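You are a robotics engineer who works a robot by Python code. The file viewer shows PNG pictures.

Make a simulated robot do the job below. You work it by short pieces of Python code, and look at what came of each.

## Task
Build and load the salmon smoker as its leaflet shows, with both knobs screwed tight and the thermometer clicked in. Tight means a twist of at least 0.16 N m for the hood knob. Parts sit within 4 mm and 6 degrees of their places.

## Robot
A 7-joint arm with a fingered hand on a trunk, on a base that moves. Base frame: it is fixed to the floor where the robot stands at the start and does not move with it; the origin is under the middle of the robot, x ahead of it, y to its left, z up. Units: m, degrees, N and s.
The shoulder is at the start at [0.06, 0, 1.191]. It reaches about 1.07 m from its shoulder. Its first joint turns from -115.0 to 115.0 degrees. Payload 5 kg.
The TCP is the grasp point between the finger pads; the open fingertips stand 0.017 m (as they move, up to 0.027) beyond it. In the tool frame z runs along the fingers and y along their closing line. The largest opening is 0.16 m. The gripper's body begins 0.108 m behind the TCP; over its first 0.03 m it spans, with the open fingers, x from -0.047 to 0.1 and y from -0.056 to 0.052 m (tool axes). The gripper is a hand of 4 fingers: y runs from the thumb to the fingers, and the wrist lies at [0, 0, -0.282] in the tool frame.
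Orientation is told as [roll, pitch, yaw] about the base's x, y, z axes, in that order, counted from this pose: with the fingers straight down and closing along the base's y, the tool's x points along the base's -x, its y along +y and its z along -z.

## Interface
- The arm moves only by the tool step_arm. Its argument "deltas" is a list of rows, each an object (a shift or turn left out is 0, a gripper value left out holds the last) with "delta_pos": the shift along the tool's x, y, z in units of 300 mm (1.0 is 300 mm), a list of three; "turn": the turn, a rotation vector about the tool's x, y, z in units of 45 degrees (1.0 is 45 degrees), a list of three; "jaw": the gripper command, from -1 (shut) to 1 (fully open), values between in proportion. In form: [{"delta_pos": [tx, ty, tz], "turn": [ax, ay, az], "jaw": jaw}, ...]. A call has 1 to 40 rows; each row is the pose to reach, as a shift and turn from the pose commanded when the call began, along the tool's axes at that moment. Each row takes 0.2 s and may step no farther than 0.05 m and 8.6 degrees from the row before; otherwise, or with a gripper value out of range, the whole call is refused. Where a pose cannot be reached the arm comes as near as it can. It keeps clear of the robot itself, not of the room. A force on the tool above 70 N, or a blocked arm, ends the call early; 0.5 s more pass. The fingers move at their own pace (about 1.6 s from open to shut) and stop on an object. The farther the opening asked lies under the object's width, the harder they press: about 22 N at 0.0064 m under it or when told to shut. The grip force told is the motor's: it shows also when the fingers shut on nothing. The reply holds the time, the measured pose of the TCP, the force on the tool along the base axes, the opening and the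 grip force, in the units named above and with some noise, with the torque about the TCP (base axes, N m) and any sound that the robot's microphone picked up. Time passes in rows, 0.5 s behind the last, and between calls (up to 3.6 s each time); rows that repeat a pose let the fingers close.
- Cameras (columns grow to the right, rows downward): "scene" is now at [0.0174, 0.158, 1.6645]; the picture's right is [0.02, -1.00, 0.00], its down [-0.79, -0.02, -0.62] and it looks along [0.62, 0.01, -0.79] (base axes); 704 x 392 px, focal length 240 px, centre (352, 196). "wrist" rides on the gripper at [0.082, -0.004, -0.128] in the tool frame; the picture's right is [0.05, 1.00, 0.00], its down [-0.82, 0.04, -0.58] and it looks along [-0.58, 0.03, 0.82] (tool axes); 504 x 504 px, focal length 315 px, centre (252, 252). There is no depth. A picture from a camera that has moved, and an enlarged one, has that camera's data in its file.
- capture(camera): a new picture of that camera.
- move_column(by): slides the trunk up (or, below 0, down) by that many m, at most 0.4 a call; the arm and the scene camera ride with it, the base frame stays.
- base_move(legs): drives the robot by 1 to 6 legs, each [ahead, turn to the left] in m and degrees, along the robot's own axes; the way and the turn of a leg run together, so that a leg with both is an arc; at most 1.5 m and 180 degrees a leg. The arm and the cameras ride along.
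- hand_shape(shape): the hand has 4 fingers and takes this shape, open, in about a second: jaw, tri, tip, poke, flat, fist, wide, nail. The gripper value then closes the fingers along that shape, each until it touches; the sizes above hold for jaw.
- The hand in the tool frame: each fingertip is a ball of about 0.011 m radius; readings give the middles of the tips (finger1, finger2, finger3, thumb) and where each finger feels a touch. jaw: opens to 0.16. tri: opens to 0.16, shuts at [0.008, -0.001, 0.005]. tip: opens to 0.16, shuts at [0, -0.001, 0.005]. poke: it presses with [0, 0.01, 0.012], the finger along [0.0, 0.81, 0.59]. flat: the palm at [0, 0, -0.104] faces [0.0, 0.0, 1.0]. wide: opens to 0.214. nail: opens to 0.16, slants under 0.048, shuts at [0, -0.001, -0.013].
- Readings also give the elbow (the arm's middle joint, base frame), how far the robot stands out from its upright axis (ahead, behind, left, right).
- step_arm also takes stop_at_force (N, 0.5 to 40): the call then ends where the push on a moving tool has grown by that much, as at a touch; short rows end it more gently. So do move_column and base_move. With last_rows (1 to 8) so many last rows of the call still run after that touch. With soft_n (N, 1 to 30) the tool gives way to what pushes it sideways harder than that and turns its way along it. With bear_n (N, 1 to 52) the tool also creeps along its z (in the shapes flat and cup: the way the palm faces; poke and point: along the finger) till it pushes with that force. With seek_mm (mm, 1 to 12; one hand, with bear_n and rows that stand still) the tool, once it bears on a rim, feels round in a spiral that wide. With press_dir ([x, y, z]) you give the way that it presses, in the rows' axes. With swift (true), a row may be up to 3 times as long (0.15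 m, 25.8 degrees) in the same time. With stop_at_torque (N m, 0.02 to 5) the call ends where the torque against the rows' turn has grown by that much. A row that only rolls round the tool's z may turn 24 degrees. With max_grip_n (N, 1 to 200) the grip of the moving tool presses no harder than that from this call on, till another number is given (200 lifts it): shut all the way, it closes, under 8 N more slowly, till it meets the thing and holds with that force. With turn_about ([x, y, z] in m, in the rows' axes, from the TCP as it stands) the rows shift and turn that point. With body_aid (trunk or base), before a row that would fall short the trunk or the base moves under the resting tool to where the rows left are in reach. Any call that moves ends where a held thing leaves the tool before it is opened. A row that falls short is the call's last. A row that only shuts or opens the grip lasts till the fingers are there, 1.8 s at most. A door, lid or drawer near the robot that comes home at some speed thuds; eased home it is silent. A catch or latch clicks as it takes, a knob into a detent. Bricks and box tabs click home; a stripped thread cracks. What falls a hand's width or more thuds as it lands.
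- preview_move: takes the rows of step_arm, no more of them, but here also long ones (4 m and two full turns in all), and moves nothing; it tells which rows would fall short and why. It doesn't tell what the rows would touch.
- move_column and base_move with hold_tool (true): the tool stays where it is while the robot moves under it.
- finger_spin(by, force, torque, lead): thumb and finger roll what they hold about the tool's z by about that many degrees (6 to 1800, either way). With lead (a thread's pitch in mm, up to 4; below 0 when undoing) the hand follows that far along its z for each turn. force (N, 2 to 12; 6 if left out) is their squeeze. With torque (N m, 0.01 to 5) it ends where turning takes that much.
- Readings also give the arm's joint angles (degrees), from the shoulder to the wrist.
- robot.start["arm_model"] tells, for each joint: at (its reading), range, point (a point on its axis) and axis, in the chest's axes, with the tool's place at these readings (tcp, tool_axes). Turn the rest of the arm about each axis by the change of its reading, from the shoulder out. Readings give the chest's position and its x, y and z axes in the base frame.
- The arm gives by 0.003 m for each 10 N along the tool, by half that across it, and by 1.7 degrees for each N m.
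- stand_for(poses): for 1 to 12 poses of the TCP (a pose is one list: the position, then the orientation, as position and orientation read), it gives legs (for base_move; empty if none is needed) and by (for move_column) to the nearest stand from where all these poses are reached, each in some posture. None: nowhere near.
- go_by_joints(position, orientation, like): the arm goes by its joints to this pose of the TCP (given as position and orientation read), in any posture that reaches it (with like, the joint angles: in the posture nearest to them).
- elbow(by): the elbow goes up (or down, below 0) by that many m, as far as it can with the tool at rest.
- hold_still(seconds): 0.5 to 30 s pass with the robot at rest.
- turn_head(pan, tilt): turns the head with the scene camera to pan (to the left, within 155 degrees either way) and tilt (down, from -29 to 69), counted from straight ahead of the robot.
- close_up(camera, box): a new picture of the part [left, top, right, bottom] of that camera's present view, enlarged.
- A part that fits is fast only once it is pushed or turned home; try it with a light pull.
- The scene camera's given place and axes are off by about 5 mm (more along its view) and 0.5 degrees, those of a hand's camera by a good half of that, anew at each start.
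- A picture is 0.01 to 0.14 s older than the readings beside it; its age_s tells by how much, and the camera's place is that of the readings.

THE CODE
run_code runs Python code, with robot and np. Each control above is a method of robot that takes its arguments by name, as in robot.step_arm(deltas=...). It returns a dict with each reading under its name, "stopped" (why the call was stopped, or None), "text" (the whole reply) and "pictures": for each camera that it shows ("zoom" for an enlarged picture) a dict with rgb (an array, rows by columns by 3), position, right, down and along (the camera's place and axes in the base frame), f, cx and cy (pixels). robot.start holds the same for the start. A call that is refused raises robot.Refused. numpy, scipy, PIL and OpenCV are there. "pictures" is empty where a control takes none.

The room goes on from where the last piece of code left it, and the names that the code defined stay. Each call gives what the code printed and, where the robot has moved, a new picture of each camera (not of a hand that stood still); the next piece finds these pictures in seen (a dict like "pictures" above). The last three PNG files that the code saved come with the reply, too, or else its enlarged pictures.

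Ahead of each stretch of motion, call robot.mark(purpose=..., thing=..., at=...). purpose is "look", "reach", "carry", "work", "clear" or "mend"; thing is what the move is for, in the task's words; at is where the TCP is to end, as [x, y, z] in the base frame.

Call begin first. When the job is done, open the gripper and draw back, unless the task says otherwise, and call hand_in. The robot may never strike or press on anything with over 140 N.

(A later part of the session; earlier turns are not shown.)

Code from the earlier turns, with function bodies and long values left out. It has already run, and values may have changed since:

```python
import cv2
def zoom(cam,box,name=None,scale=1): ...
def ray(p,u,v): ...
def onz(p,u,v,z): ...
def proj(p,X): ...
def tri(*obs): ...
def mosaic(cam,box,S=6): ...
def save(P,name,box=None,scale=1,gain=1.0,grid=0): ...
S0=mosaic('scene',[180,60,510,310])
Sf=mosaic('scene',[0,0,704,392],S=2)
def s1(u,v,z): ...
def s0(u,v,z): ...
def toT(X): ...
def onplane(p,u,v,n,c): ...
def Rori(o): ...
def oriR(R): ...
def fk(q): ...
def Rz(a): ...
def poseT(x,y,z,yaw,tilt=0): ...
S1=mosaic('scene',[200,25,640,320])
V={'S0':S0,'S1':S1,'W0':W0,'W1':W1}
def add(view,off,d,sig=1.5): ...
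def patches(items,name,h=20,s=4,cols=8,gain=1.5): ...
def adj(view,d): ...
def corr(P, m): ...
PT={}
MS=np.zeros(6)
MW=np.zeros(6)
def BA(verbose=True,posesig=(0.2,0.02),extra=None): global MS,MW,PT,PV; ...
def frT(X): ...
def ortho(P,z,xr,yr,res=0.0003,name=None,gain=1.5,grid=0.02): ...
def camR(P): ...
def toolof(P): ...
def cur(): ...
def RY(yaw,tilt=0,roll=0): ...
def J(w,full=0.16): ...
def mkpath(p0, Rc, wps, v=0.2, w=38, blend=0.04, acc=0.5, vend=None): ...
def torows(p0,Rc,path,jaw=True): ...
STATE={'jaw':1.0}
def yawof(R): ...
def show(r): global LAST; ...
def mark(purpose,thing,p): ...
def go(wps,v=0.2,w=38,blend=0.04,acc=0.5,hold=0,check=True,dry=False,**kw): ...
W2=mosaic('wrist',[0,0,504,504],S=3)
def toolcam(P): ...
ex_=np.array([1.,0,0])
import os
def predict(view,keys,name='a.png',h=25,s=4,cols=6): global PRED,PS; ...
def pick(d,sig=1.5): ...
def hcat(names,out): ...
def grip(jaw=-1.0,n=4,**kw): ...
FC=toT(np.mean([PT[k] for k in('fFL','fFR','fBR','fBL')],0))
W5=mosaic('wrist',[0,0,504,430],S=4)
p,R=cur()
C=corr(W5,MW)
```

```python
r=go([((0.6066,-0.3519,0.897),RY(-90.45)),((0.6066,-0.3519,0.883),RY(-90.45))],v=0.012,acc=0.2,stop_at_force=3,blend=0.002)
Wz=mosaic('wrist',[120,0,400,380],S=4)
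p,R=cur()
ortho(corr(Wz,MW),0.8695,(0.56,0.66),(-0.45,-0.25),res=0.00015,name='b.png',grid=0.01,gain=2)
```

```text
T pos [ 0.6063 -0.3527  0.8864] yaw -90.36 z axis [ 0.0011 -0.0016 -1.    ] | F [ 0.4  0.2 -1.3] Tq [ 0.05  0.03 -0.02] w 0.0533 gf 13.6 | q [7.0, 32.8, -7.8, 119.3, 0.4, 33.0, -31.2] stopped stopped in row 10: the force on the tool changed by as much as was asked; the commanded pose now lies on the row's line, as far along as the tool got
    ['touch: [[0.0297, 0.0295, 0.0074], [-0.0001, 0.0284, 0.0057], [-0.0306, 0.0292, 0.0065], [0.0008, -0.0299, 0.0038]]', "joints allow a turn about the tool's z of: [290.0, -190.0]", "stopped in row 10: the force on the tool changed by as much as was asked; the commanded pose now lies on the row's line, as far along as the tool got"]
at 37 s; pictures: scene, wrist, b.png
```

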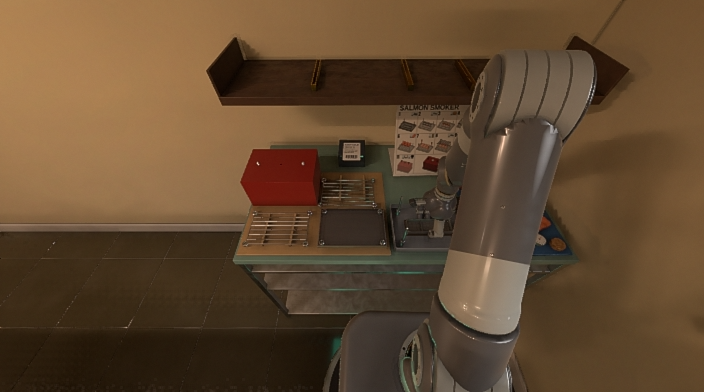

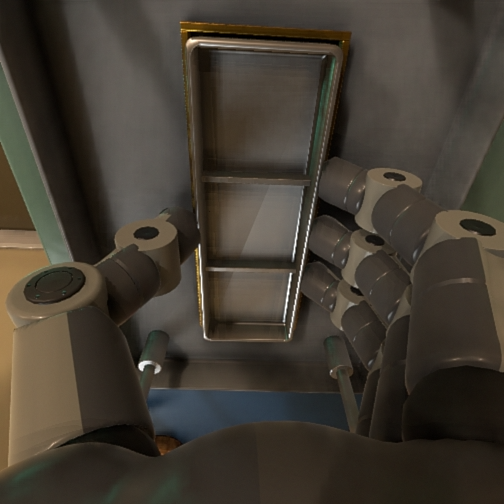

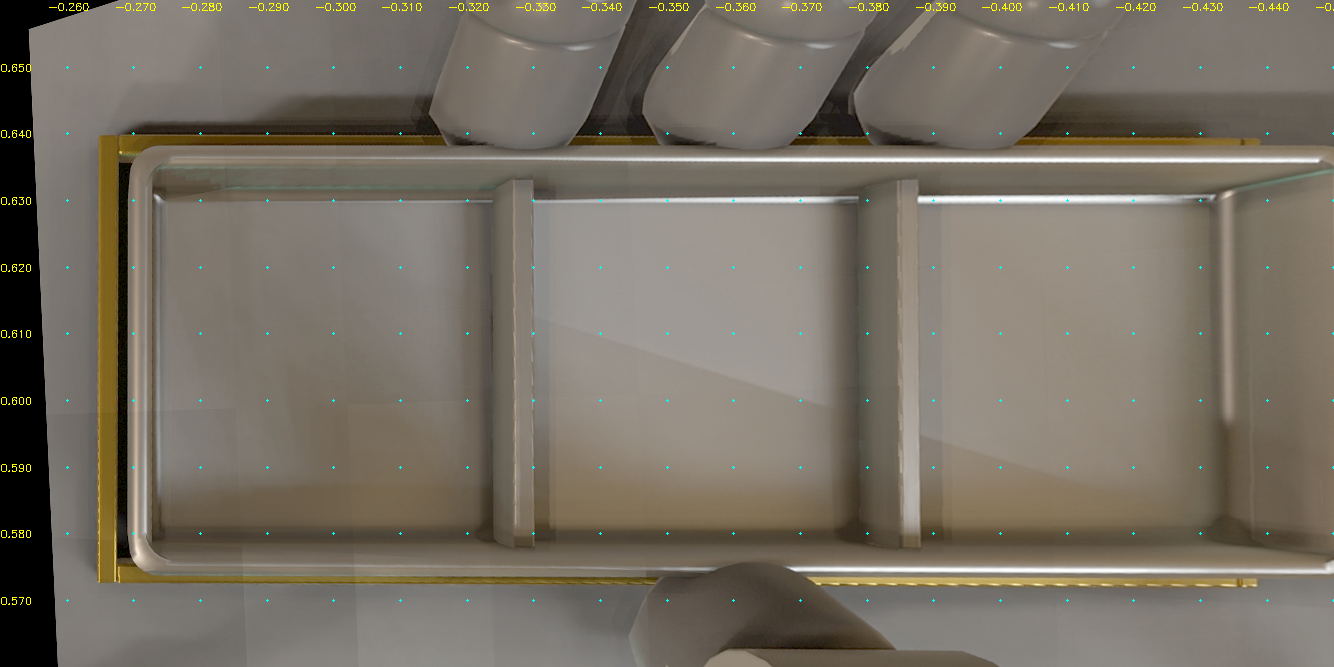

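```python
TC=toolcam(W2)  # S=3 full-view camera in tool frame
def tp(u,v,x,S=3,off=(0,0)): return onplane(TC,(u/S+off[0])*3,(v/S+off[1])*3,ex_,x)
print('open jaw: DIP1',tp(1441,560,.042),'IP',tp(165,689,.013),'MCP',tp(145,850,.016))
print('tip open: DIP2',tp(1253/.7,699/.7,.012,4),'PIP2',tp(1300/.7,862/.7,.013,4))
o=(60,140)
print('49mm: DIP',tp(930,299,.012,3,o),'PIP',tp(1125,481,.013,3,o),'IP',tp(268,279,.013,3,o),'MCP',tp(0,420,.016,3,o))
print('13mm: DIP',tp(798,286,.012,3,o),'PIP',tp(997,452,.013,3,o),'IP',tp(386,277,.013,3,o),'MCP',tp(118,397,.016,3,o))
# salmon outlines from the rectified views
save(ortho(PV['W1'],0.890,(0.47,0.88),(-0.85,-0.49),res=0.0003,name='a.png'),'x.png');os.remove('x.png')
ortho(PV['W3'],0.890,(0.47,0.88),(-0.85,-0.49),res=0.0003,name='b.png')
ortho(PV['W0'],0.890,(0.47,0.88),(-0.85,-0.49),res=0.0003,name='c.png')
```

```text
open jaw: DIP1 [ 0.042   0.0837 -0.0211] IP [ 0.013  -0.0867 -0.0191] MCP [ 0.016  -0.0694 -0.0562]
tip open: DIP2 [ 0.012   0.0837 -0.0205] PIP2 [ 0.013   0.0697 -0.0577]
49mm: DIP [ 0.012   0.0508 -0.0149] PIP [ 0.013   0.0611 -0.0545] IP [ 0.013  -0.047  -0.0186] MCP [ 0.016  -0.0666 -0.0544]
13mm: DIP [ 0.012   0.0311 -0.0128] PIP [ 0.013   0.0475 -0.0502] IP [ 0.013  -0.0305 -0.0167] MCP [ 0.016  -0.0556 -0.0497]
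at 37 s; pictures: a.png, b.png, c.png
```

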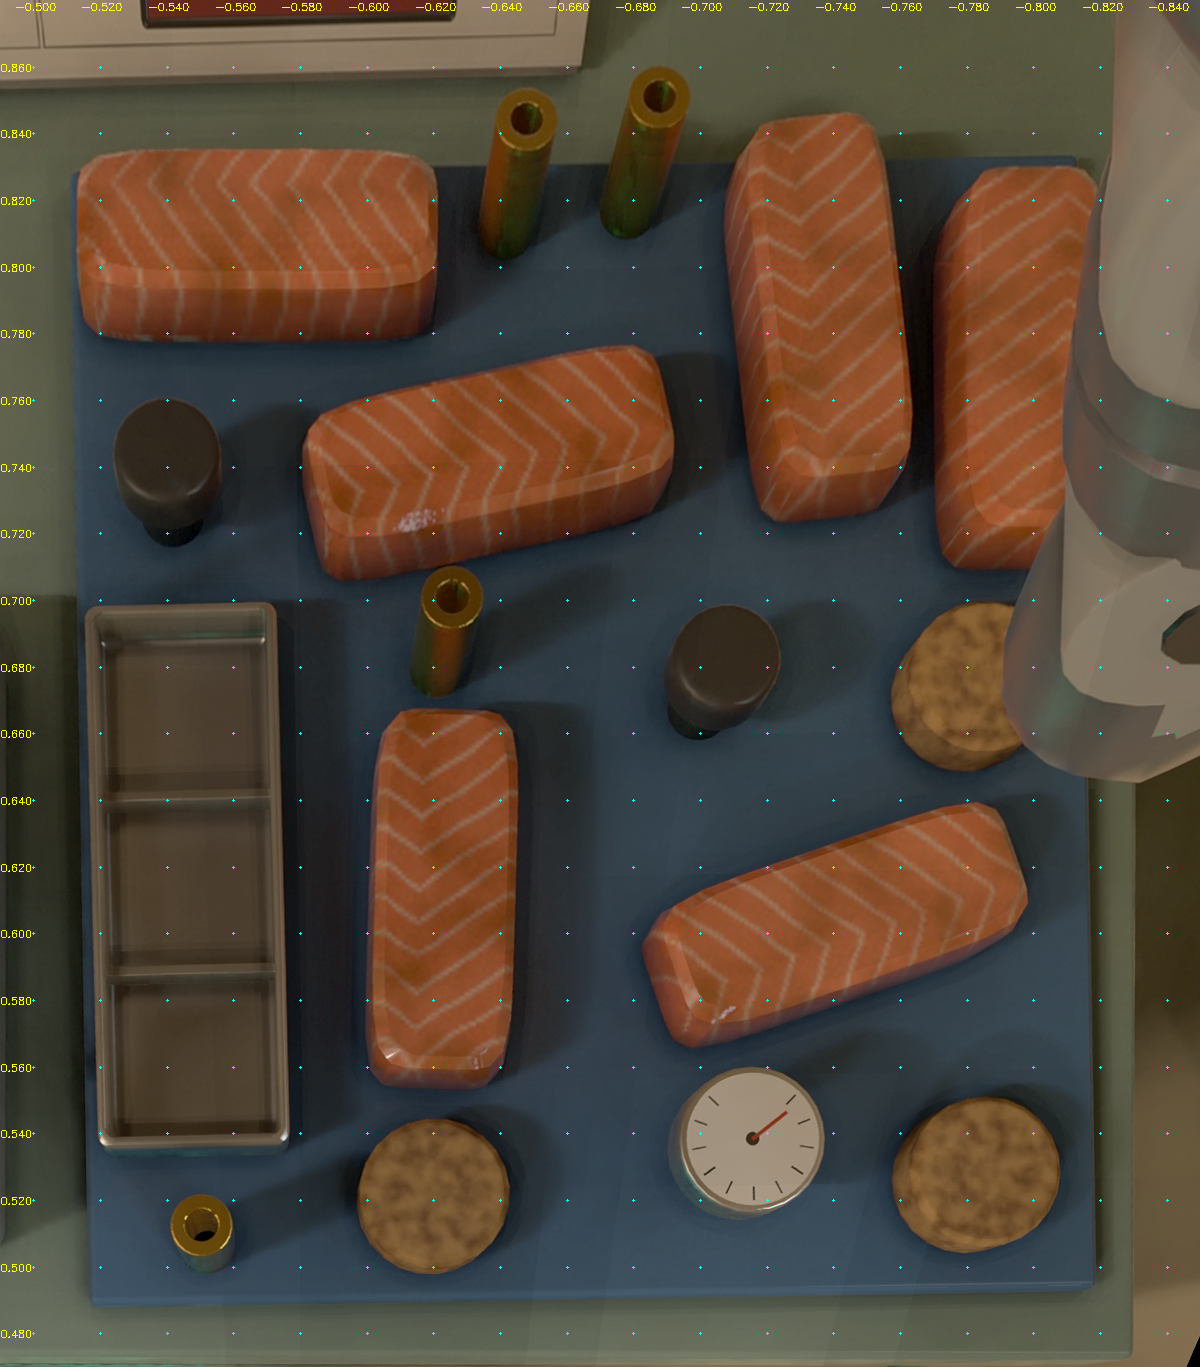

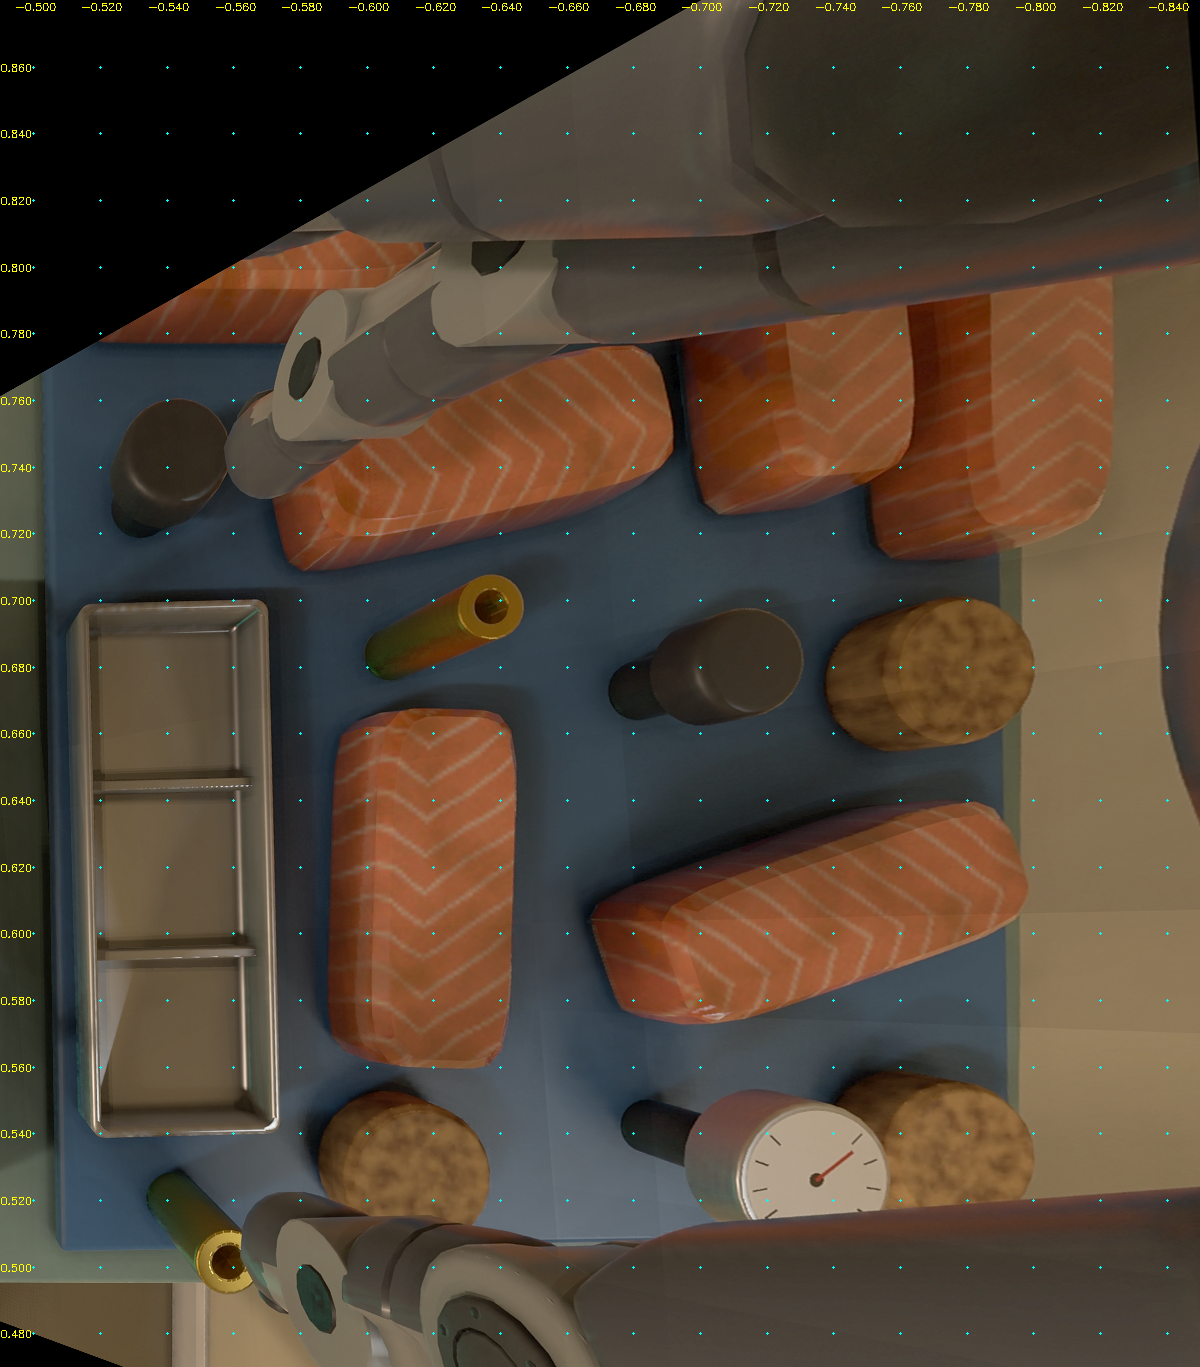

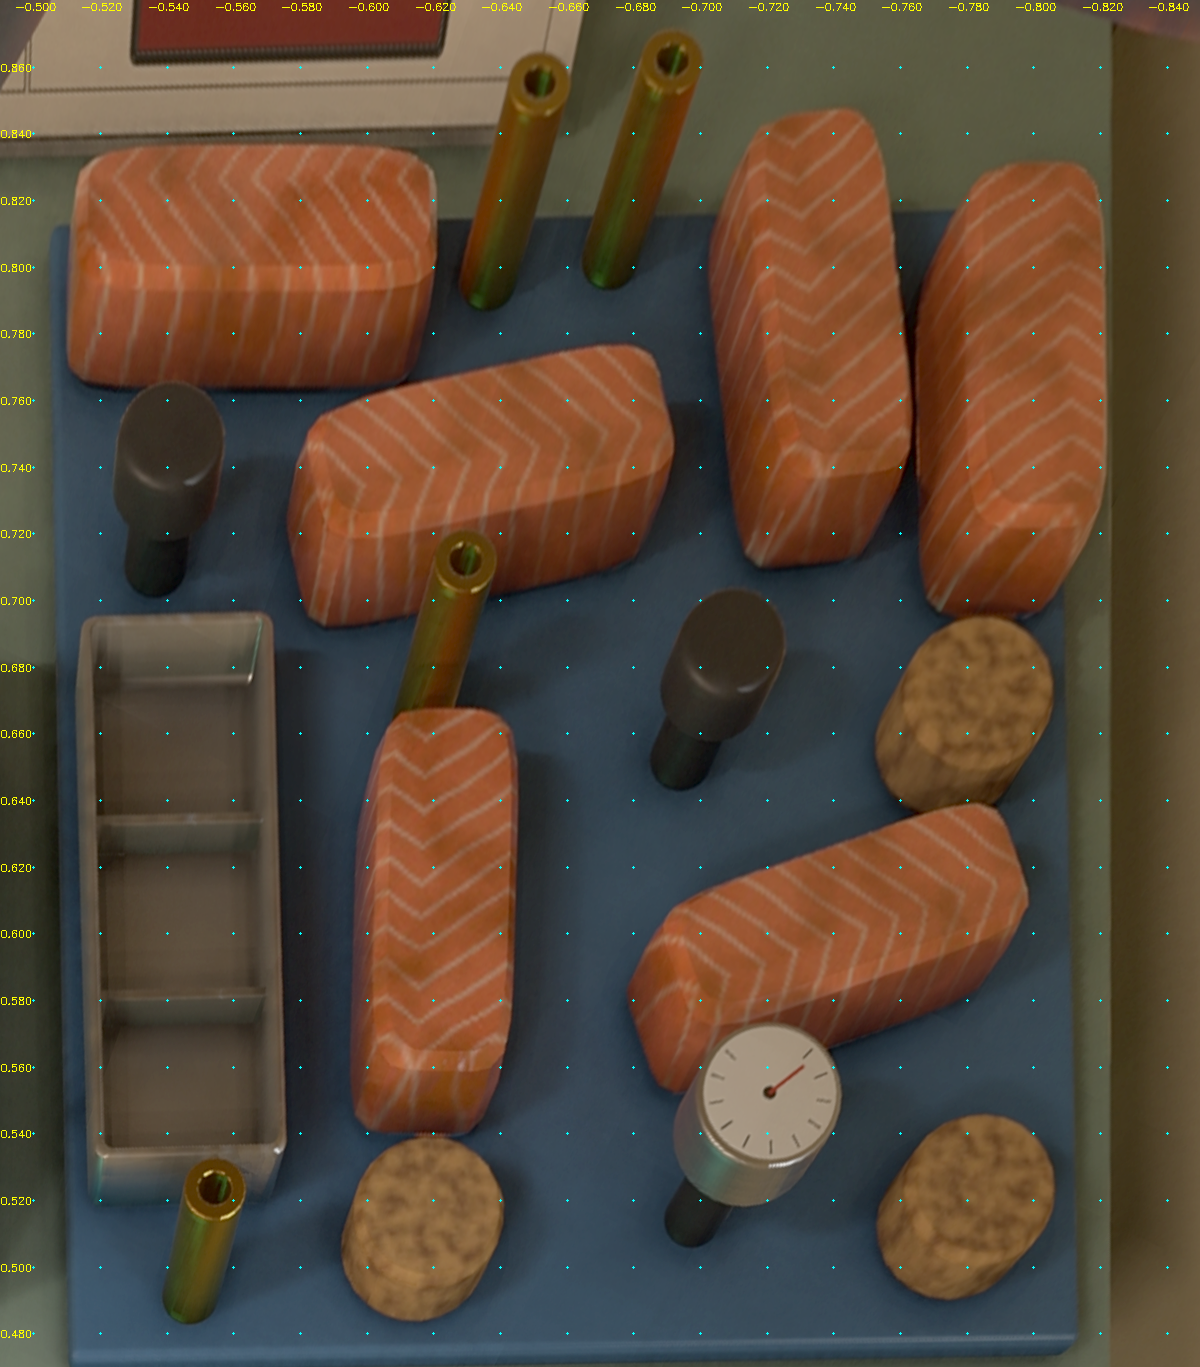

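```python
a=S1['rgb'][40:520,20:420];b=cv2.resize(Sf['rgb'][110:290,240:390],None,fx=8/3,fy=8/3,interpolation=cv2.INTER_CUBIC)
save(np.hstack([a,b]),'a.png',gain=1.8,scale=1.5)
Q0=corr(Sf,MS)
X,e=tri((Q0,311,277),(PV['S1'],221.5*6-1200,105*6-150));print(toT(X),e)
# leaflet plane from corner features
for n,(a,b,c) in {'lfBR':((1406,431),(1100+1244/2,440+909/2),None),'lfBL':((80+908,520+72),(1100+120/2,440+934/2),None)}.items():
    X,e=tri((PV['S0'],*a),(PV['S1'],*b));print(n,toT(X),e)
print(toT(PT['lfO']))
save(S0,'b.png',box=[840,60,1440,640],gain=1.6,scale=2)
```

```text
[0.8294 0.344  1.2392] [0.001, 0.001]
lfBR [ 0.8907 -0.6761  0.858 ] [0.0002, 0.0002]
lfBL [ 0.8767 -0.2498  0.8635] [0.001, 0.001]
[ 0.9053 -0.5796  0.9047]
at 37 s; pictures: a.png, b.png
```

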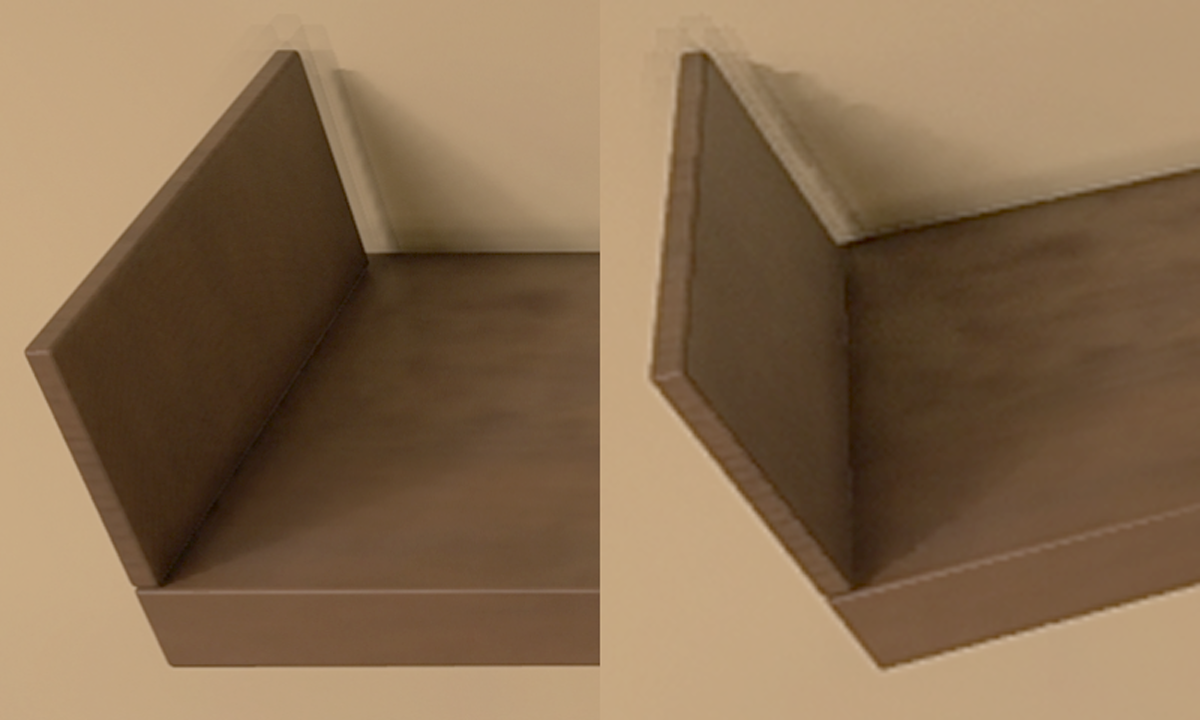

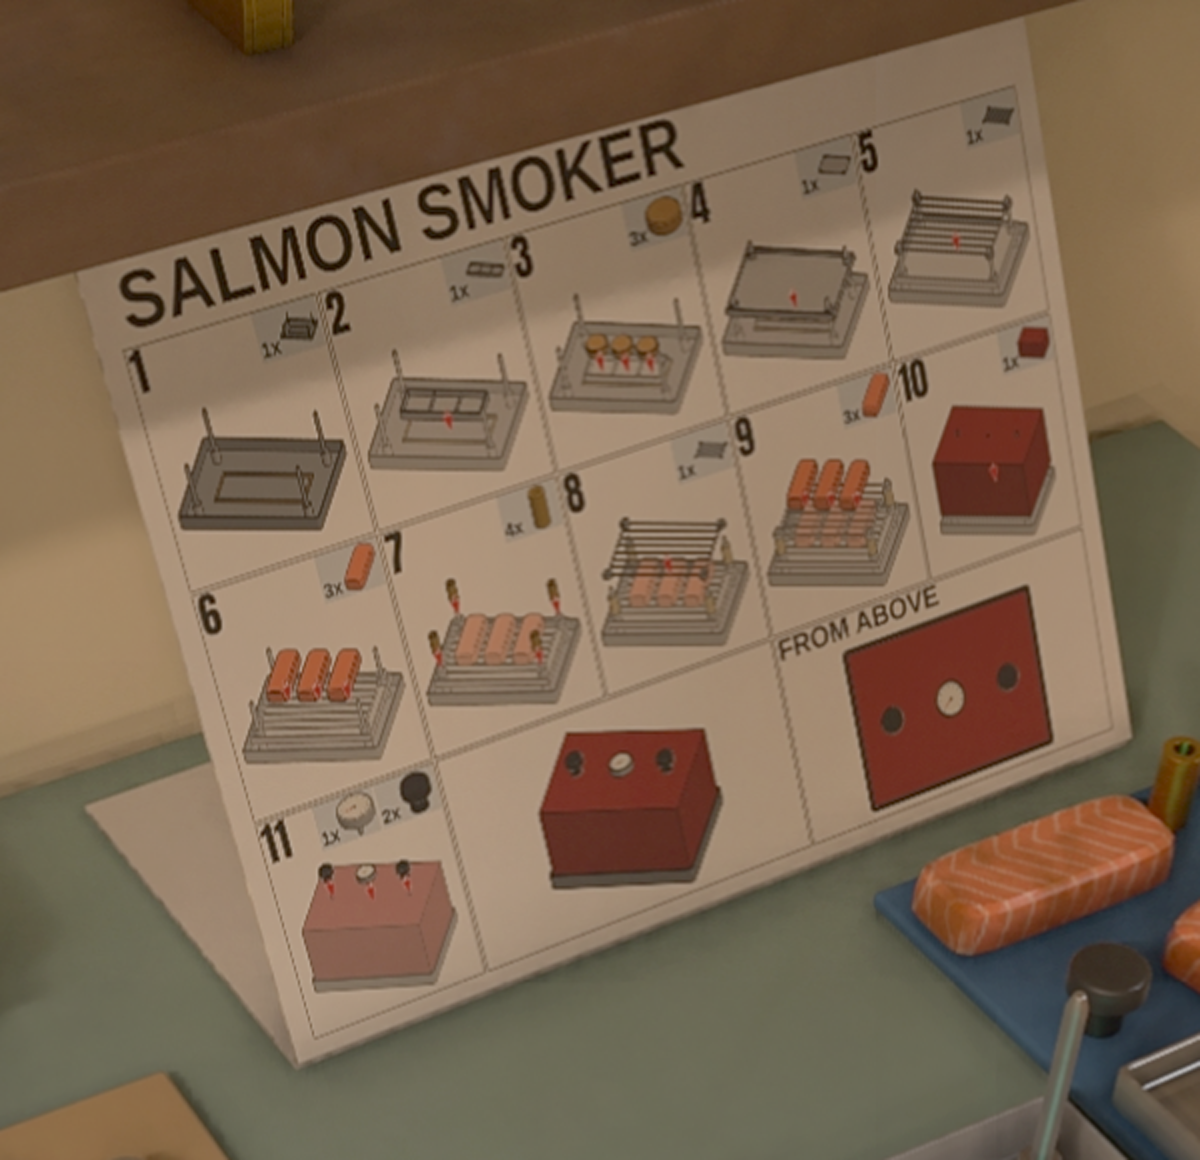

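```python
for (a,b) in [((172,666),(882,669)),((137,590),(834,600)),((25,352),(650,378))]:
    X,e=tri((PV['S1'],a[0]/1.5+20,a[1]/1.5+40),(Q0,(b[0]/1.5-400)*3/8+240,b[1]/1.5*3/8+110));print('shelf',toT(X),e)
X,e=tri((PV['S0'],840+1016/2,60+87/2),(PV['S1'],1100+1362/2,440+142/2));print('leaf TR',toT(X),e)
X,e=tri((PV['S0'],840+124/2,60+350/2),(PV['S1'],1100+185/2,440+163/2));print('leaf TL',toT(X),e)
print('shelf right',toT(onz(Q0,947,105,1.239)))
OB={}
def cyl(x,y,r,z0,z1): return ('c',x,y,r,z0,z1)
def box(x,y,lx,ly,z0,z1,yaw=0): return ('b',x,y,lx/2,ly/2,z0,z1,yaw)
SAL={'A':(0.6135,-0.628,-1.3),'B':(0.605,-0.743,-72),'C':(0.7475,-0.6375,-78.5),'D':(0.8145,-0.567,-90),'E':(0.7915,-0.7385,5.5),'F':(0.776,-0.7995,1.5)}
for k,(x,y,a) in SAL.items(): OB['sal'+k]=box(x,y,0.108,0.044,0.865,0.890,a)
PK={1:(0.524,-0.621),2:(0.531,-0.789),3:(0.681,-0.787)}
for k,(x,y) in PK.items(): OB['puck%d'%k]=cyl(x,y,0.0225,0.865,0.882)
for k in('sp1','sp2','sp3','sp4'): x,y,_=toT(PT[k]);OB[k]=cyl(x,y,0.009,0.865,0.904)
for k in('pFL','pFR','pBR','pBL'): x,y,_=toT(PT[k]);OB[k]=cyl(x,y,0.004,0.865,0.970);OB[k+'c']=cyl(x,y,0.008,0.865,0.892)
OB['knob1']=cyl(0.681,-0.707,0.016,0.865,0.894);OB['knob2']=cyl(0.741,-0.5405,0.016,0.865,0.894);OB['thermo']=cyl(0.534,-0.7095,0.021,0.893,0.909)
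SC=np.array([0.6058,-0.3505])
OB['panL']=box(SC[0],SC[1]+0.136,0.195,0.004,0.86,0.888);OB['panR']=box(SC[0],SC[1]-0.136,0.195,0.004,0.86,0.888)
OB['panF']=box(SC[0]-0.0955,SC[1],0.004,0.276,0.86,0.888);OB['panB']=box(SC[0]+0.0955,SC[1],0.004,0.276,0.86,0.888)
OB['shelf']=box(0.83+0.15,-0.255,0.30,1.22,1.238,1.35);OB['wall']=box(0.6,-1.01,2,0.2,0,3)
OB['hood']=box(0.796,0.205,0.18,0.26,0.865,1.012);OB['leaf']=('l',)
def sdf(o,P):
    if o[0]=='c':
        a=np.hypot(P[:,0]-o[1],P[:,1]-o[2])-o[3];b=np.maximum(o[4]-P[:,2],P[:,2]-o[5]);q=np.stack([a,b],1)
    elif o[0]=='b':
        d=(P[:,:2]-o[1:3])@Rz(o[7])[:2,:2];q=np.c_[abs(d)-o[3:5],np.maximum(o[5]-P[:,2],P[:,2]-o[6])]
    else:
        xl=0.885+(P[:,2]-0.86)*0.42-(P[:,1]+0.46)*0.025
        q=np.c_[(xl-P[:,0])*0.92,abs(P[:,1]+0.463)-0.215,P[:,2]-1.16]
    return np.linalg.norm(np.maximum(q,0),axis=1)+np.minimum(q.max(1),0)
def chain(pts,rs,n=4):
    out=[]
    for i in range(len(pts)-1):
        for t in np.linspace(0,1,n,endpoint=False): out.append(np.r_[np.array(pts[i])*(1-t)+np.array(pts[i+1])*t,rs[i]*(1-t)+rs[i+1]*t])
    return out+[np.r_[pts[-1],rs[-1]]]
def finger(x,y,z=0.006):
    ys=[0.0136,0.0342,0.04,0.09,0.122]
    return chain([(x,y,z),(x,np.interp(y,ys,[.0311,.0508,.056,.0837,.104]),np.interp(y,ys,[-.0128,-.0149,-.017,-.0208,-.034])),(x,np.interp(y,ys,[.0475,.0611,.064,.0697,.078]),np.interp(y,ys,[-.0502,-.0545,-.057,-.0577,-.066])),(x,0.04,-0.115)],[.0115,.0125,.015,.016])
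def thumb(y):
    ys=[.0211,.0375,.0454,.0927,.12]
    return chain([(0,-y,.004),(0,-np.interp(y,ys,[.0305,.047,.0526,.0867,.105]),np.interp(y,ys,[-.0167,-.0186,-.0202,-.0191,-.03])),(0,-np.interp(y,ys,[.0556,.0666,.0687,.0694,.08]),np.interp(y,ys,[-.0497,-.0544,-.058,-.0562,-.065])),(0,-0.035,-0.115)],[.012,.014,.018,.02])
def hand(shape,w):
    y=w/2+0.011;S=finger(0,y-0.001)+thumb(y+0.001)
    if shape=='jaw': S+=finger(.03,y-.001)+finger(-.03,y-.001)
    else:
        for x in(.03,-.03): S+=finger(x,0.124,-0.014)+finger(x,0.106,-0.002)
    for x in(-0.02,0.02):
        for yy in(-0.02,0.02): S+=[np.array([x,yy,-0.14,0.038])]
    S+=[np.array([0,0,-0.19,0.045]),np.array([0,0,-0.235,0.045]),np.array([0,0,-0.282,0.058]),np.array([0.086,-0.004,-0.135,0.024]),np.array([-0.05,-0.004,-0.17,0.025])]
    return np.array(S)
def clear(p,R,shape,w,skip=(),lift=0.0,extra=None):
    S=hand(shape,w);best=(9,'')
    if extra is not None: S=np.vstack([S,extra])
    for dz in np.linspace(0,lift,4 if lift else 1):
        P=S[:,:3]@R.T+np.array(p)+[0,0,dz]
        for k,o in OB.items():
            if k in skip: continue
            d=(sdf(o,P)-S[:,3]).min()
            if d<best[0]: best=(round(float(d),4),k)
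    return best
for k,(x,y) in PK.items():
    print('puck',k,[(a,)+clear((x,y,0.885),RY(a),'tip',0.054,skip=['puck%d'%k]) for a in range(30,-271,-15)])
for dy in (0,0.053,-0.053):
    print('place',dy,[(a,)+clear((SC[0],SC[1]+dy,0.893),RY(a),'tip',0.054) for a in range(30,-271,-15)])
```

```text
shelf [0.8399 0.348  1.2319] [0.0, 0.0]
shelf [0.8341 0.3446 1.2633] [0.0003, 0.0003]
shelf [0.8393 0.3481 1.3405] [0.0001, 0.0001]
leaf TR [ 1.0159 -0.655   1.101 ] [0.0003, 0.0003]
leaf TL [ 1.0086 -0.2556  1.1006] [0.0001, 0.0001]
shelf right [ 0.824  -0.8384  1.239 ]
puck 1 [(30, 0.0037, 'salA'), (15, -0.0033, 'sp1'), (0, -0.0001, 'sp1'), (-15, 0.0006, 'panR'), (-30, 0.0034, 'panR'), (-45, 0.0025, 'salA'), (-60, -0.0074, 'salA'), (-75, -0.0155, 'salA'), (-90, -0.0172, 'salA'), (-105, -0.016, 'salA'), (-120, -0.0145, 'salB'), (-135, -0.0145, 'salB'), (-150, -0.0152, 'thermo'), (-165, -0.0145, 'salB'), (-180, -0.0116, 'thermo'), (-195, -0.0158, 'thermo'), (-210, -0.0011, 'thermo'), (-225, 0.0021, 'salA'), (-240, -0.0081, 'salA'), (-255, -0.0158, 'salA'), (-270, -0.0158, 'salA')]
puck 2 [(30, -0.0036, 'thermo'), (15, -0.0114, 'thermo'), (0, -0.0095, 'thermo'), (-15, -0.0138, 'salB'), (-30, -0.0145, 'salB'), (-45, -0.0115, 'salB'), (-60, -0.0145, 'salB'), (-75, -0.0107, 'salB'), (-90, -0.0083, 'salB'), (-105, -0.012, 'salB'), (-120, 0.0112, 'salB'), (-135, 0.0006, 'wall'), (-150, -0.0129, 'wall'), (-165, -0.018, 'wall'), (-180, -0.0145, 'wall'), (-195, -0.018, 'wall'), (-210, -0.0129, 'wall'), (-225, 0.0006, 'wall'), (-240, 0.0061, 'salB'), (-255, 0.0052, 'salB'), (-270, 0.0072, 'salB')]
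puck 3 [(30, -0.0145, 'salB'), (15, -0.0018, 'knob1'), (0, 0.0002, 'knob1'), (-15, -0.0127, 'salC'), (-30, -0.0042, 'salE'), (-45, -0.0145, 'salE'), (-60, -0.0125, 'salE'), (-75, -0.0145, 'salF'), (-90, -0.0145, 'salF'), (-105, -0.0145, 'salF'), (-120, -0.0145, 'salF'), (-135, -0.0036, 'salF'), (-150, -0.0109, 'wall'), (-165, -0.016, 'wall'), (-180, -0.0125, 'wall'), (-195, -0.016, 'wall'), (-210, -0.0109, 'wall'), (-225, 0.0026, 'wall'), (-240, 0.0009, 'salF'), (-255, -0.0098, 'salF'), (-270, -0.0131, 'salF')]
place 0 [(30, 0.0046, 'panF'), (15, -0.0096, 'pFL'), (0, 0.01, 'panL'), (-15, -0.009, 'pBL'), (-30, 0.0046, 'panB'), (-45, -0.0124, 'pBL'), (-60, 0.0001, 'panB'), (-75, -0.0045, 'panB'), (-90, -0.0005, 'panB'), (-105, -0.0045, 'panB'), (-120, 0.0001, 'panB'), (-135, -0.0128, 'pBR'), (-150, 0.0046, 'panB'), (-165, -0.0097, 'pBR'), (-180, 0.01, 'panR'), (-195, -0.009, 'pFR'), (-210, 0.0046, 'panF'), (-225, -0.0124, 'pFR'), (-240, 0.0001, 'panF'), (-255, -0.0045, 'panF'), (-270, -0.0005, 'panF')]
place 0.053 [(30, -0.018, 'pFL'), (15, 0.0004, 'panL'), (0, 0.0106, 'panL'), (-15, 0.0004, 'panL'), (-30, -0.0177, 'pBL'), (-45, -0.0045, 'panB'), (-60, -0.0042, 'panL'), (-75, -0.0153, 'pBL'), (-90, -0.0005, 'panB'), (-105, -0.0045, 'panB'), (-120, -0.001, 'pFL'), (-135, -0.0045, 'panB'), (-150, 0.0046, 'panB'), (-165, 0.0261, 'panB'), (-180, 0.0261, 'panL'), (-195, 0.0261, 'panF'), (-210, 0.0046, 'panF'), (-225, -0.0045, 'panF'), (-240, -0.0011, 'pBL'), (-255, -0.0045, 'panF'), (-270, -0.0005, 'panF')]
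place -0.053 [(30, 0.0046, 'panF'), (15, 0.0261, 'panF'), (0, 0.0261, 'panR'), (-15, 0.0261, 'panB'), (-30, 0.0046, 'panB'), (-45, -0.0045, 'panB'), (-60, -0.001, 'pFR'), (-75, -0.0045, 'panB'), (-90, -0.0005, 'panB'), (-105, -0.0146, 'pBR'), (-120, -0.0042, 'panR'), (-135, -0.0045, 'panB'), (-150, -0.018, 'pBR'), (-165, 0.0004, 'panR'), (-180, 0.0106, 'panR'), (-195, 0.0004, 'panR'), (-210, -0.0176, 'pFR'), (-225, -0.0045, 'panF'), (-240, -0.0042, 'panR'), (-255, -0.0152, 'pFR'), (-270, -0.0005, 'panF')]
at 37 s; pictures: none, as the robot has not moved
```

```python
OB['shelf']=box(0.83+0.15,-0.255,0.30,1.22,1.232,1.345)
def hand(shape,w):
    y=w/2+0.011;S=finger(0,y-0.001)+thumb(y+0.001)
    if shape=='jaw': S+=finger(.03,y-.001)+finger(-.03,y-.001)
    else:
        for x in(.03,-.03):
            S+=finger(x,0.124,-0.014)
            if shape=='tipc': S+=finger(x,0.106,-0.002)
    for x in(-0.02,0.02):
        for yy in(-0.02,0.02): S+=[np.array([x,yy,-0.14,0.038])]
    S+=[np.array([0,0,-0.19,0.045]),np.array([0,0,-0.235,0.045]),np.array([0,0,-0.282,0.058]),np.array([0.086,-0.004,-0.135,0.024]),np.array([-0.05,-0.004,-0.17,0.025])]
    return np.array(S)
def scan(p,shape,w,skip=(),rng=range(30,-300,-5),tilt=0,top=8,lift=0):
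    L=[(a,)+clear(p,RY(a,tilt),shape,w,skip=skip,lift=lift) for a in rng]
    return [l for i,l in enumerate(L) if (i==0 or l[1]>=L[i-1][1]) and (i==len(L)-1 or l[1]>L[i+1][1]) and l[1]>-0.003]
for sh in('jaw','tip'):
  for k,(x,y) in PK.items():
    print(sh,'puck',k,scan((x,y,0.885),sh,0.052,skip=['puck%d'%k]))
for dy in (0,0.053,-0.053):
    print('place',dy,scan((SC[0],SC[1]+dy,0.895),'jaw',0.054))
```

```text
jaw puck 1 [(25, -0.0006, 'sp1'), (0, 0.0002, 'sp1'), (-185, 0.0007, 'thermo'), (-225, 0.0019, 'salA')]
jaw puck 2 [(-70, 0.0015, 'salB'), (-150, 0.0093, 'thermo'), (-220, 0.0122, 'salB'), (-290, 0.0148, 'salB')]
jaw puck 3 [(5, 0.0013, 'knob1'), (-10, 0.0028, 'knob1'), (-200, 0.0097, 'salB')]
tip puck 1 [(30, 0.0036, 'salA'), (-5, 0.0016, 'panR'), (-35, 0.0061, 'panR'), (-145, -0.0018, 'salB'), (-175, -0.0008, 'sp1'), (-210, 0.0087, 'thermo')]
tip puck 2 [(30, 0.0078, 'thermo'), (-20, -0.0019, 'thermo'), (-40, 0.0055, 'salB'), (-65, 0.0024, 'salB'), (-120, 0.0175, 'salB'), (-235, 0.0076, 'salB'), (-295, 0.0171, 'salB')]
tip puck 3 [(15, 0.0049, 'salA'), (-5, 0.0012, 'salC'), (-30, -0.0005, 'salC'), (-65, -0.0021, 'salE'), (-140, -0.0028, 'wall'), (-230, 0.0077, 'salF')]
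place 0 [(20, 0.0388, 'pBR'), (0, 0.0374, 'pFL'), (-20, 0.039, 'pFR'), (-90, 0.0338, 'panB'), (-160, 0.0388, 'pFL'), (-180, 0.0374, 'pBR'), (-200, 0.0389, 'pBL'), (-270, 0.0338, 'panF')]
place 0.053 [(30, -0.0026, 'pFL'), (0, 0.0168, 'pFL'), (-40, 0.0053, 'pBL'), (-60, 0.0057, 'pBL'), (-100, 0.0142, 'pBL'), (-165, 0.0279, 'pFL'), (-195, 0.0284, 'pBL'), (-260, 0.0144, 'pFL'), (-295, 0.0029, 'pFL')]
place -0.053 [(15, 0.0278, 'pBR'), (-15, 0.0284, 'panR'), (-80, 0.0145, 'pBR'), (-120, 0.0058, 'pBR'), (-140, 0.0057, 'pBR'), (-180, 0.0167, 'pBR'), (-220, 0.0054, 'pFR'), (-240, 0.0058, 'pFR'), (-280, 0.0143, 'pFR')]
at 37 s; pictures: none, as the robot has not moved
```

```python
STATE['shape']='jaw'
def pathclear(wps,w=None,skip=(),extra=None,**kw):
    p0,Rc=cur();path=mkpath(p0,Rc,wps,v=0.05,w=15,blend=kw.get('blend',0.04),acc=0.1);best=(9,'',0)
    for i,(p,R,j) in enumerate(path):
        c=clear(p,R,STATE['shape'],w if w is not None else (j+1)*0.08,skip=skip,extra=extra)
        if c[0]<best[0]: best=c+(p.round(3),)
    return best
def setw(w,n=1,**kw):
    r=robot.step_arm(deltas=[{'jaw':J(w)}]*n,**kw);STATE['jaw']=J(w);show(r);return r
mark('clear','chip tray',(0.606,-0.353,0.95))
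r=setw(0.068)
wps=[((0.606,-0.353,0.93),RY(-92),J(0.068)),((0.60,-0.37,1.01),RY(-130),J(0.06)),((0.535,-0.56,1.01),RY(-205),J(0.053)),((0.524,-0.621,0.96),RY(-225),J(0.053)),((0.524,-0.621,0.925),RY(-225),J(0.053))]
print(pathclear(wps))
mark('reach','wood puck',(0.524,-0.621,0.885))
r=go(wps,w=40)
Wp=mosaic('wrist',[0,0,504,430],S=3)
ortho(corr(Wp,MW),0.882,(0.46,0.62),(-0.74,-0.53),res=0.0002,name='a.png',grid=0.01,gain=1.8)
```

```text
T pos [ 0.6048 -0.3529  0.8867] yaw -90.40 z axis [ 0.0006 -0.001  -1.    ] | F [ 0.3 -0.9  0.3] Tq [-0.03  0.02 -0.02] w 0.0675 gf 0.0 | q [7.0, 32.7, -7.9, 119.4, 0.4, 33.0, -31.2] stopped None
    ['mean force: [0.06, -0.07, -0.06]', "joints allow a turn about the tool's z of: [290.0, -190.0]"]
(0.0136, 'thermo', array([ 0.524, -0.621,  0.925]))
T pos [ 0.5249 -0.6203  0.9239] yaw -225.16 z axis [-0.0076  0.0002 -1.    ] | F [ 0.7 -0.4 -1. ] Tq [ 0.   -0.01  0.  ] w 0.0537 gf 0.1 | q [15.5, 41.9, -38.4, 105.2, 20.9, 53.2, 47.3] stopped None
    ["joints allow a turn about the tool's z of: [190.0, -280.0]"]
at 43 s; pictures: scene, wrist, a.png
```

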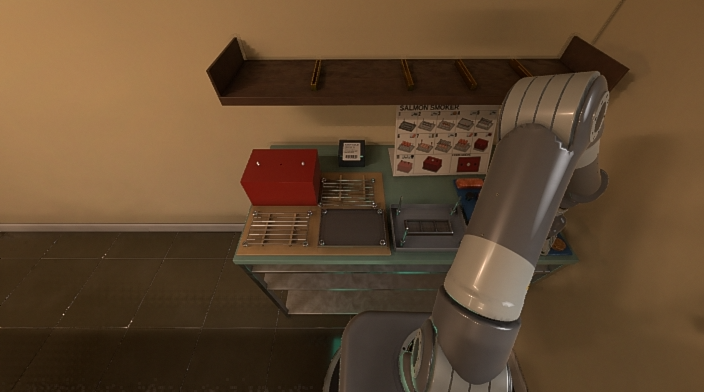

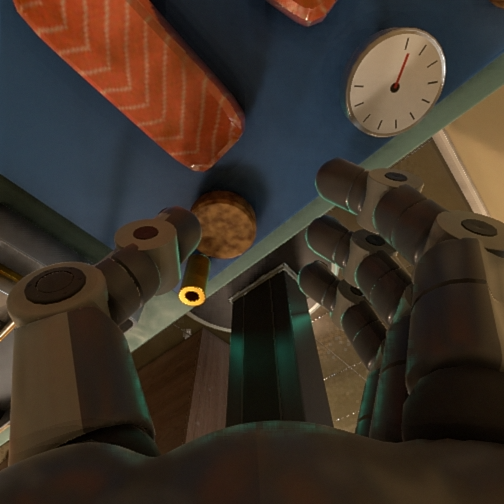

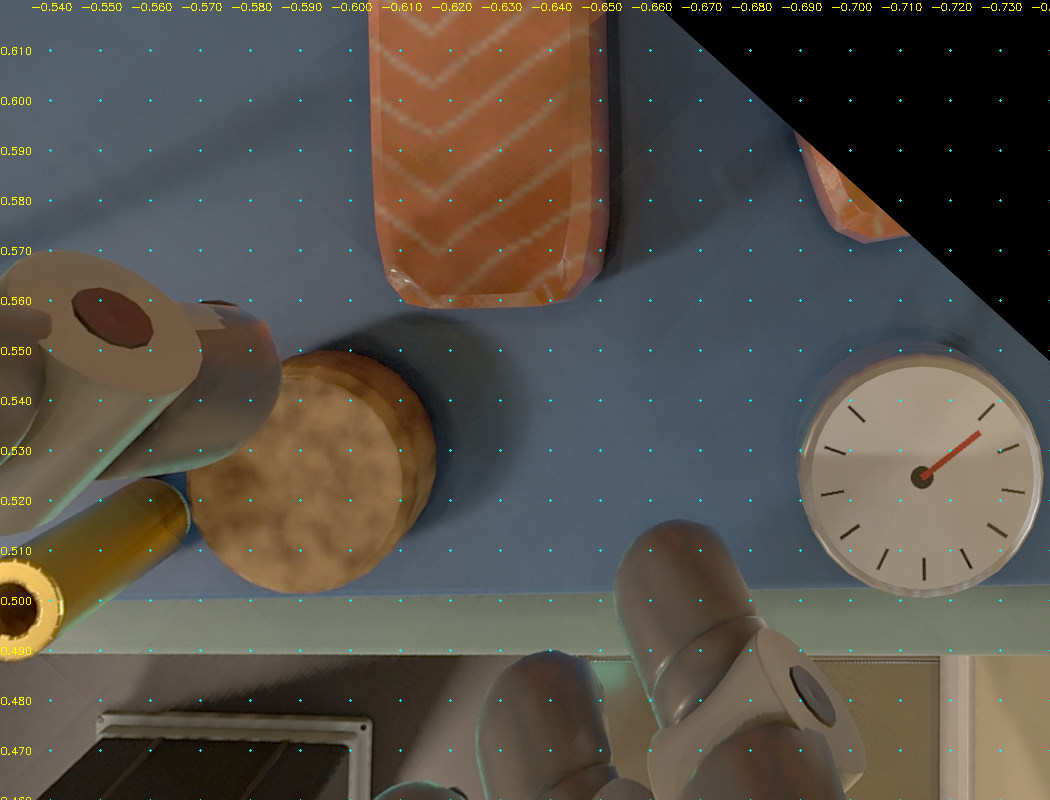

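```python
ortho(corr(W5,MW),0.882,(0.46,0.62),(-0.74,-0.53),res=0.0004,name='a.png',grid=0.02,gain=1.8)
ortho(PV['W4'],0.882,(0.46,0.62),(-0.74,-0.53),res=0.0004,name='b.png',grid=0.02,gain=1.8)
hcat(['a.png','b.png'],'e.png')
C=corr(Wp,MW)
print('sp1 pred',proj(C,PT['sp1'])/3,'dial',proj(C,PT['dial'])/3)
PK[1]=(0.524,-0.5893);OB['puck1']=cyl(*PK[1],0.0225,0.865,0.882)
SAL['A']=(0.6135,-0.6275,-0.5);OB['salA']=box(0.6135,-0.6275,0.108,0.044,0.865,0.890,-0.5)
for sh in('jaw','tip'): print(sh,scan((*PK[1],0.885),sh,0.051,skip=['puck1']))
print([(a,)+clear((*PK[1],0.885),RY(a),'jaw',0.051,skip=['puck1']) for a in range(-200,-300,-5)])
Sx=mosaic('scene',[230,140,600,270],S=4);save(Sx,'c.png',gain=1.6)
```

```text
sp1 pred [193.1255 295.801 ] dial [396.5492  87.1065]
jaw [(-50, 0.003, 'sp1'), (-235, 0.0256, 'salA')]
tip [(-10, 0.0001, 'panF'), (-35, 0.0063, 'panR'), (-70, 0.0165, 'salA'), (-95, -0.0025, 'salA'), (-235, 0.0256, 'salA')]
[(-200, 0.0062, 'sp1'), (-205, 0.0094, 'sp1'), (-210, 0.0125, 'sp1'), (-215, 0.0155, 'sp1'), (-220, 0.0185, 'sp1'), (-225, 0.0214, 'sp1'), (-230, 0.0242, 'sp1'), (-235, 0.0256, 'salA'), (-240, 0.0226, 'salA'), (-245, 0.0195, 'sp1'), (-250, 0.0162, 'sp1'), (-255, 0.0127, 'sp1'), (-260, 0.0093, 'sp1'), (-265, 0.0057, 'sp1'), (-270, 0.0022, 'sp1'), (-275, -0.0013, 'sp1'), (-280, -0.0048, 'sp1'), (-285, -0.0082, 'sp1'), (-290, -0.0114, 'sp1'), (-295, -0.0138, 'sp1')]
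at 43 s; pictures: e.png, c.png
```

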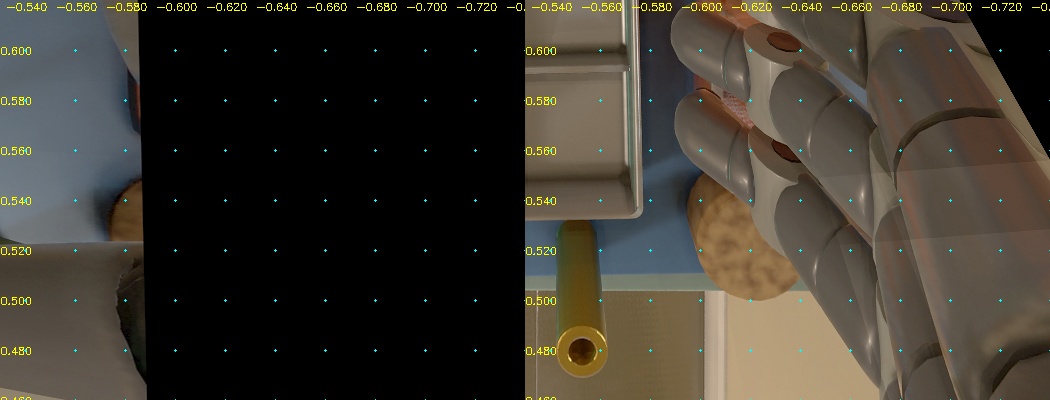

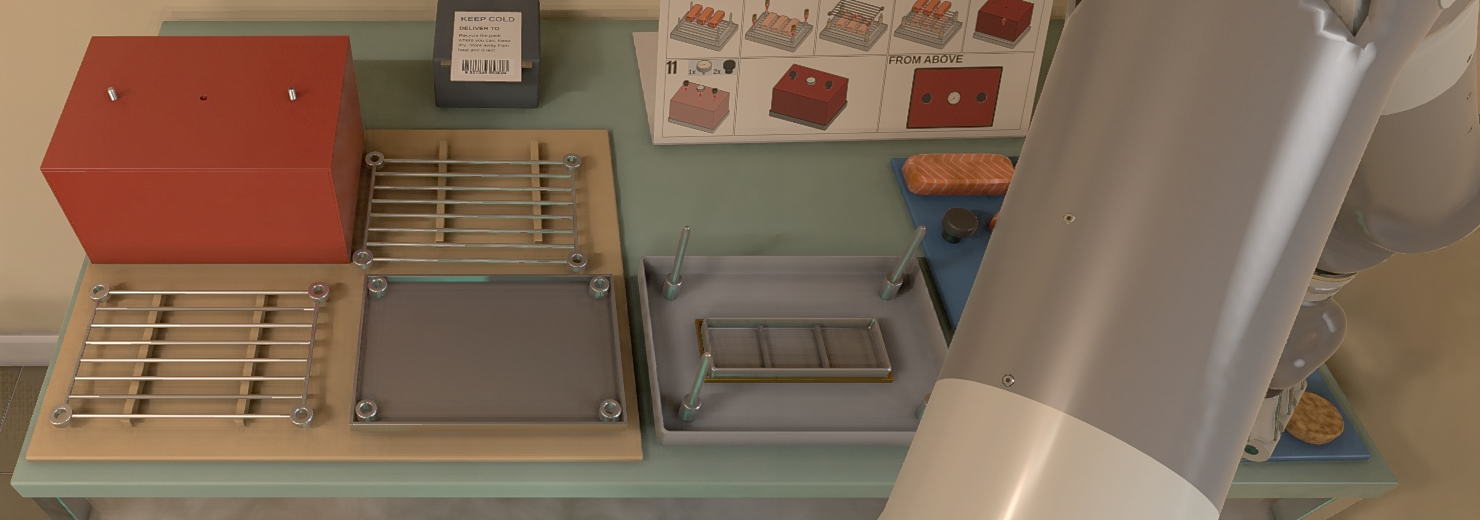

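```python
def over(xy,z,R,r=None):
    f=np.array((r or LAST)['fingertips']);m=(f[1]+f[3])/2;m[0]=0
    o=R@m;return np.array([xy[0]-o[0],xy[1]-o[1],z])
R=RY(-228)
mark('reach','wood puck',(*PK[1],0.885))
r=go([(over(PK[1],0.915,R),R),(over(PK[1],0.892,R),R)],v=0.08,acc=0.3,blend=0.012)
r=go([(over(PK[1],0.881,R),R)],v=0.012,acc=0.1,stop_at_force=2)
Wp=mosaic('wrist',[120,130,380,330],S=3);save(Wp,'a.png',gain=1.8)
```

```text
T pos [ 0.5215 -0.5911  0.8931] yaw -227.68 z axis [ 0.0012 -0.0029 -1.    ] | F [ 0.3 -0.6 -0.2] Tq [-0.01 -0.02 -0.01] w 0.0537 gf 0.2 | q [13.7, 42.7, -36.8, 110.1, 26.8, 46.6, 49.8] stopped None
    ["joints allow a turn about the tool's z of: [180.0, -290.0]"]
T pos [ 0.5213 -0.5907  0.8873] yaw -227.84 z axis [ 0.0002 -0.0051 -1.    ] | F [-0.2  0.5  0.9] Tq [-0.06 -0.02  0.01] w 0.0537 gf 0.1 | q [13.8, 43.1, -36.4, 110.3, 27.5, 45.9, 49.8] stopped stopped in row 5: the force on the tool changed by as much as was asked; the commanded pose now lies on the row's line, as far along as the tool got
    ['touch: [-, [-0.0033, 0.0364, 0.0186], -, -]', "joints allow a turn about the tool's z of: [180.0, -290.0]", "stopped in row 5: the force on the tool changed by as much as was asked; the commanded pose now lies on the row's line, as far along as the tool got"]
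at 46 s; pictures: scene, wrist, a.png
```

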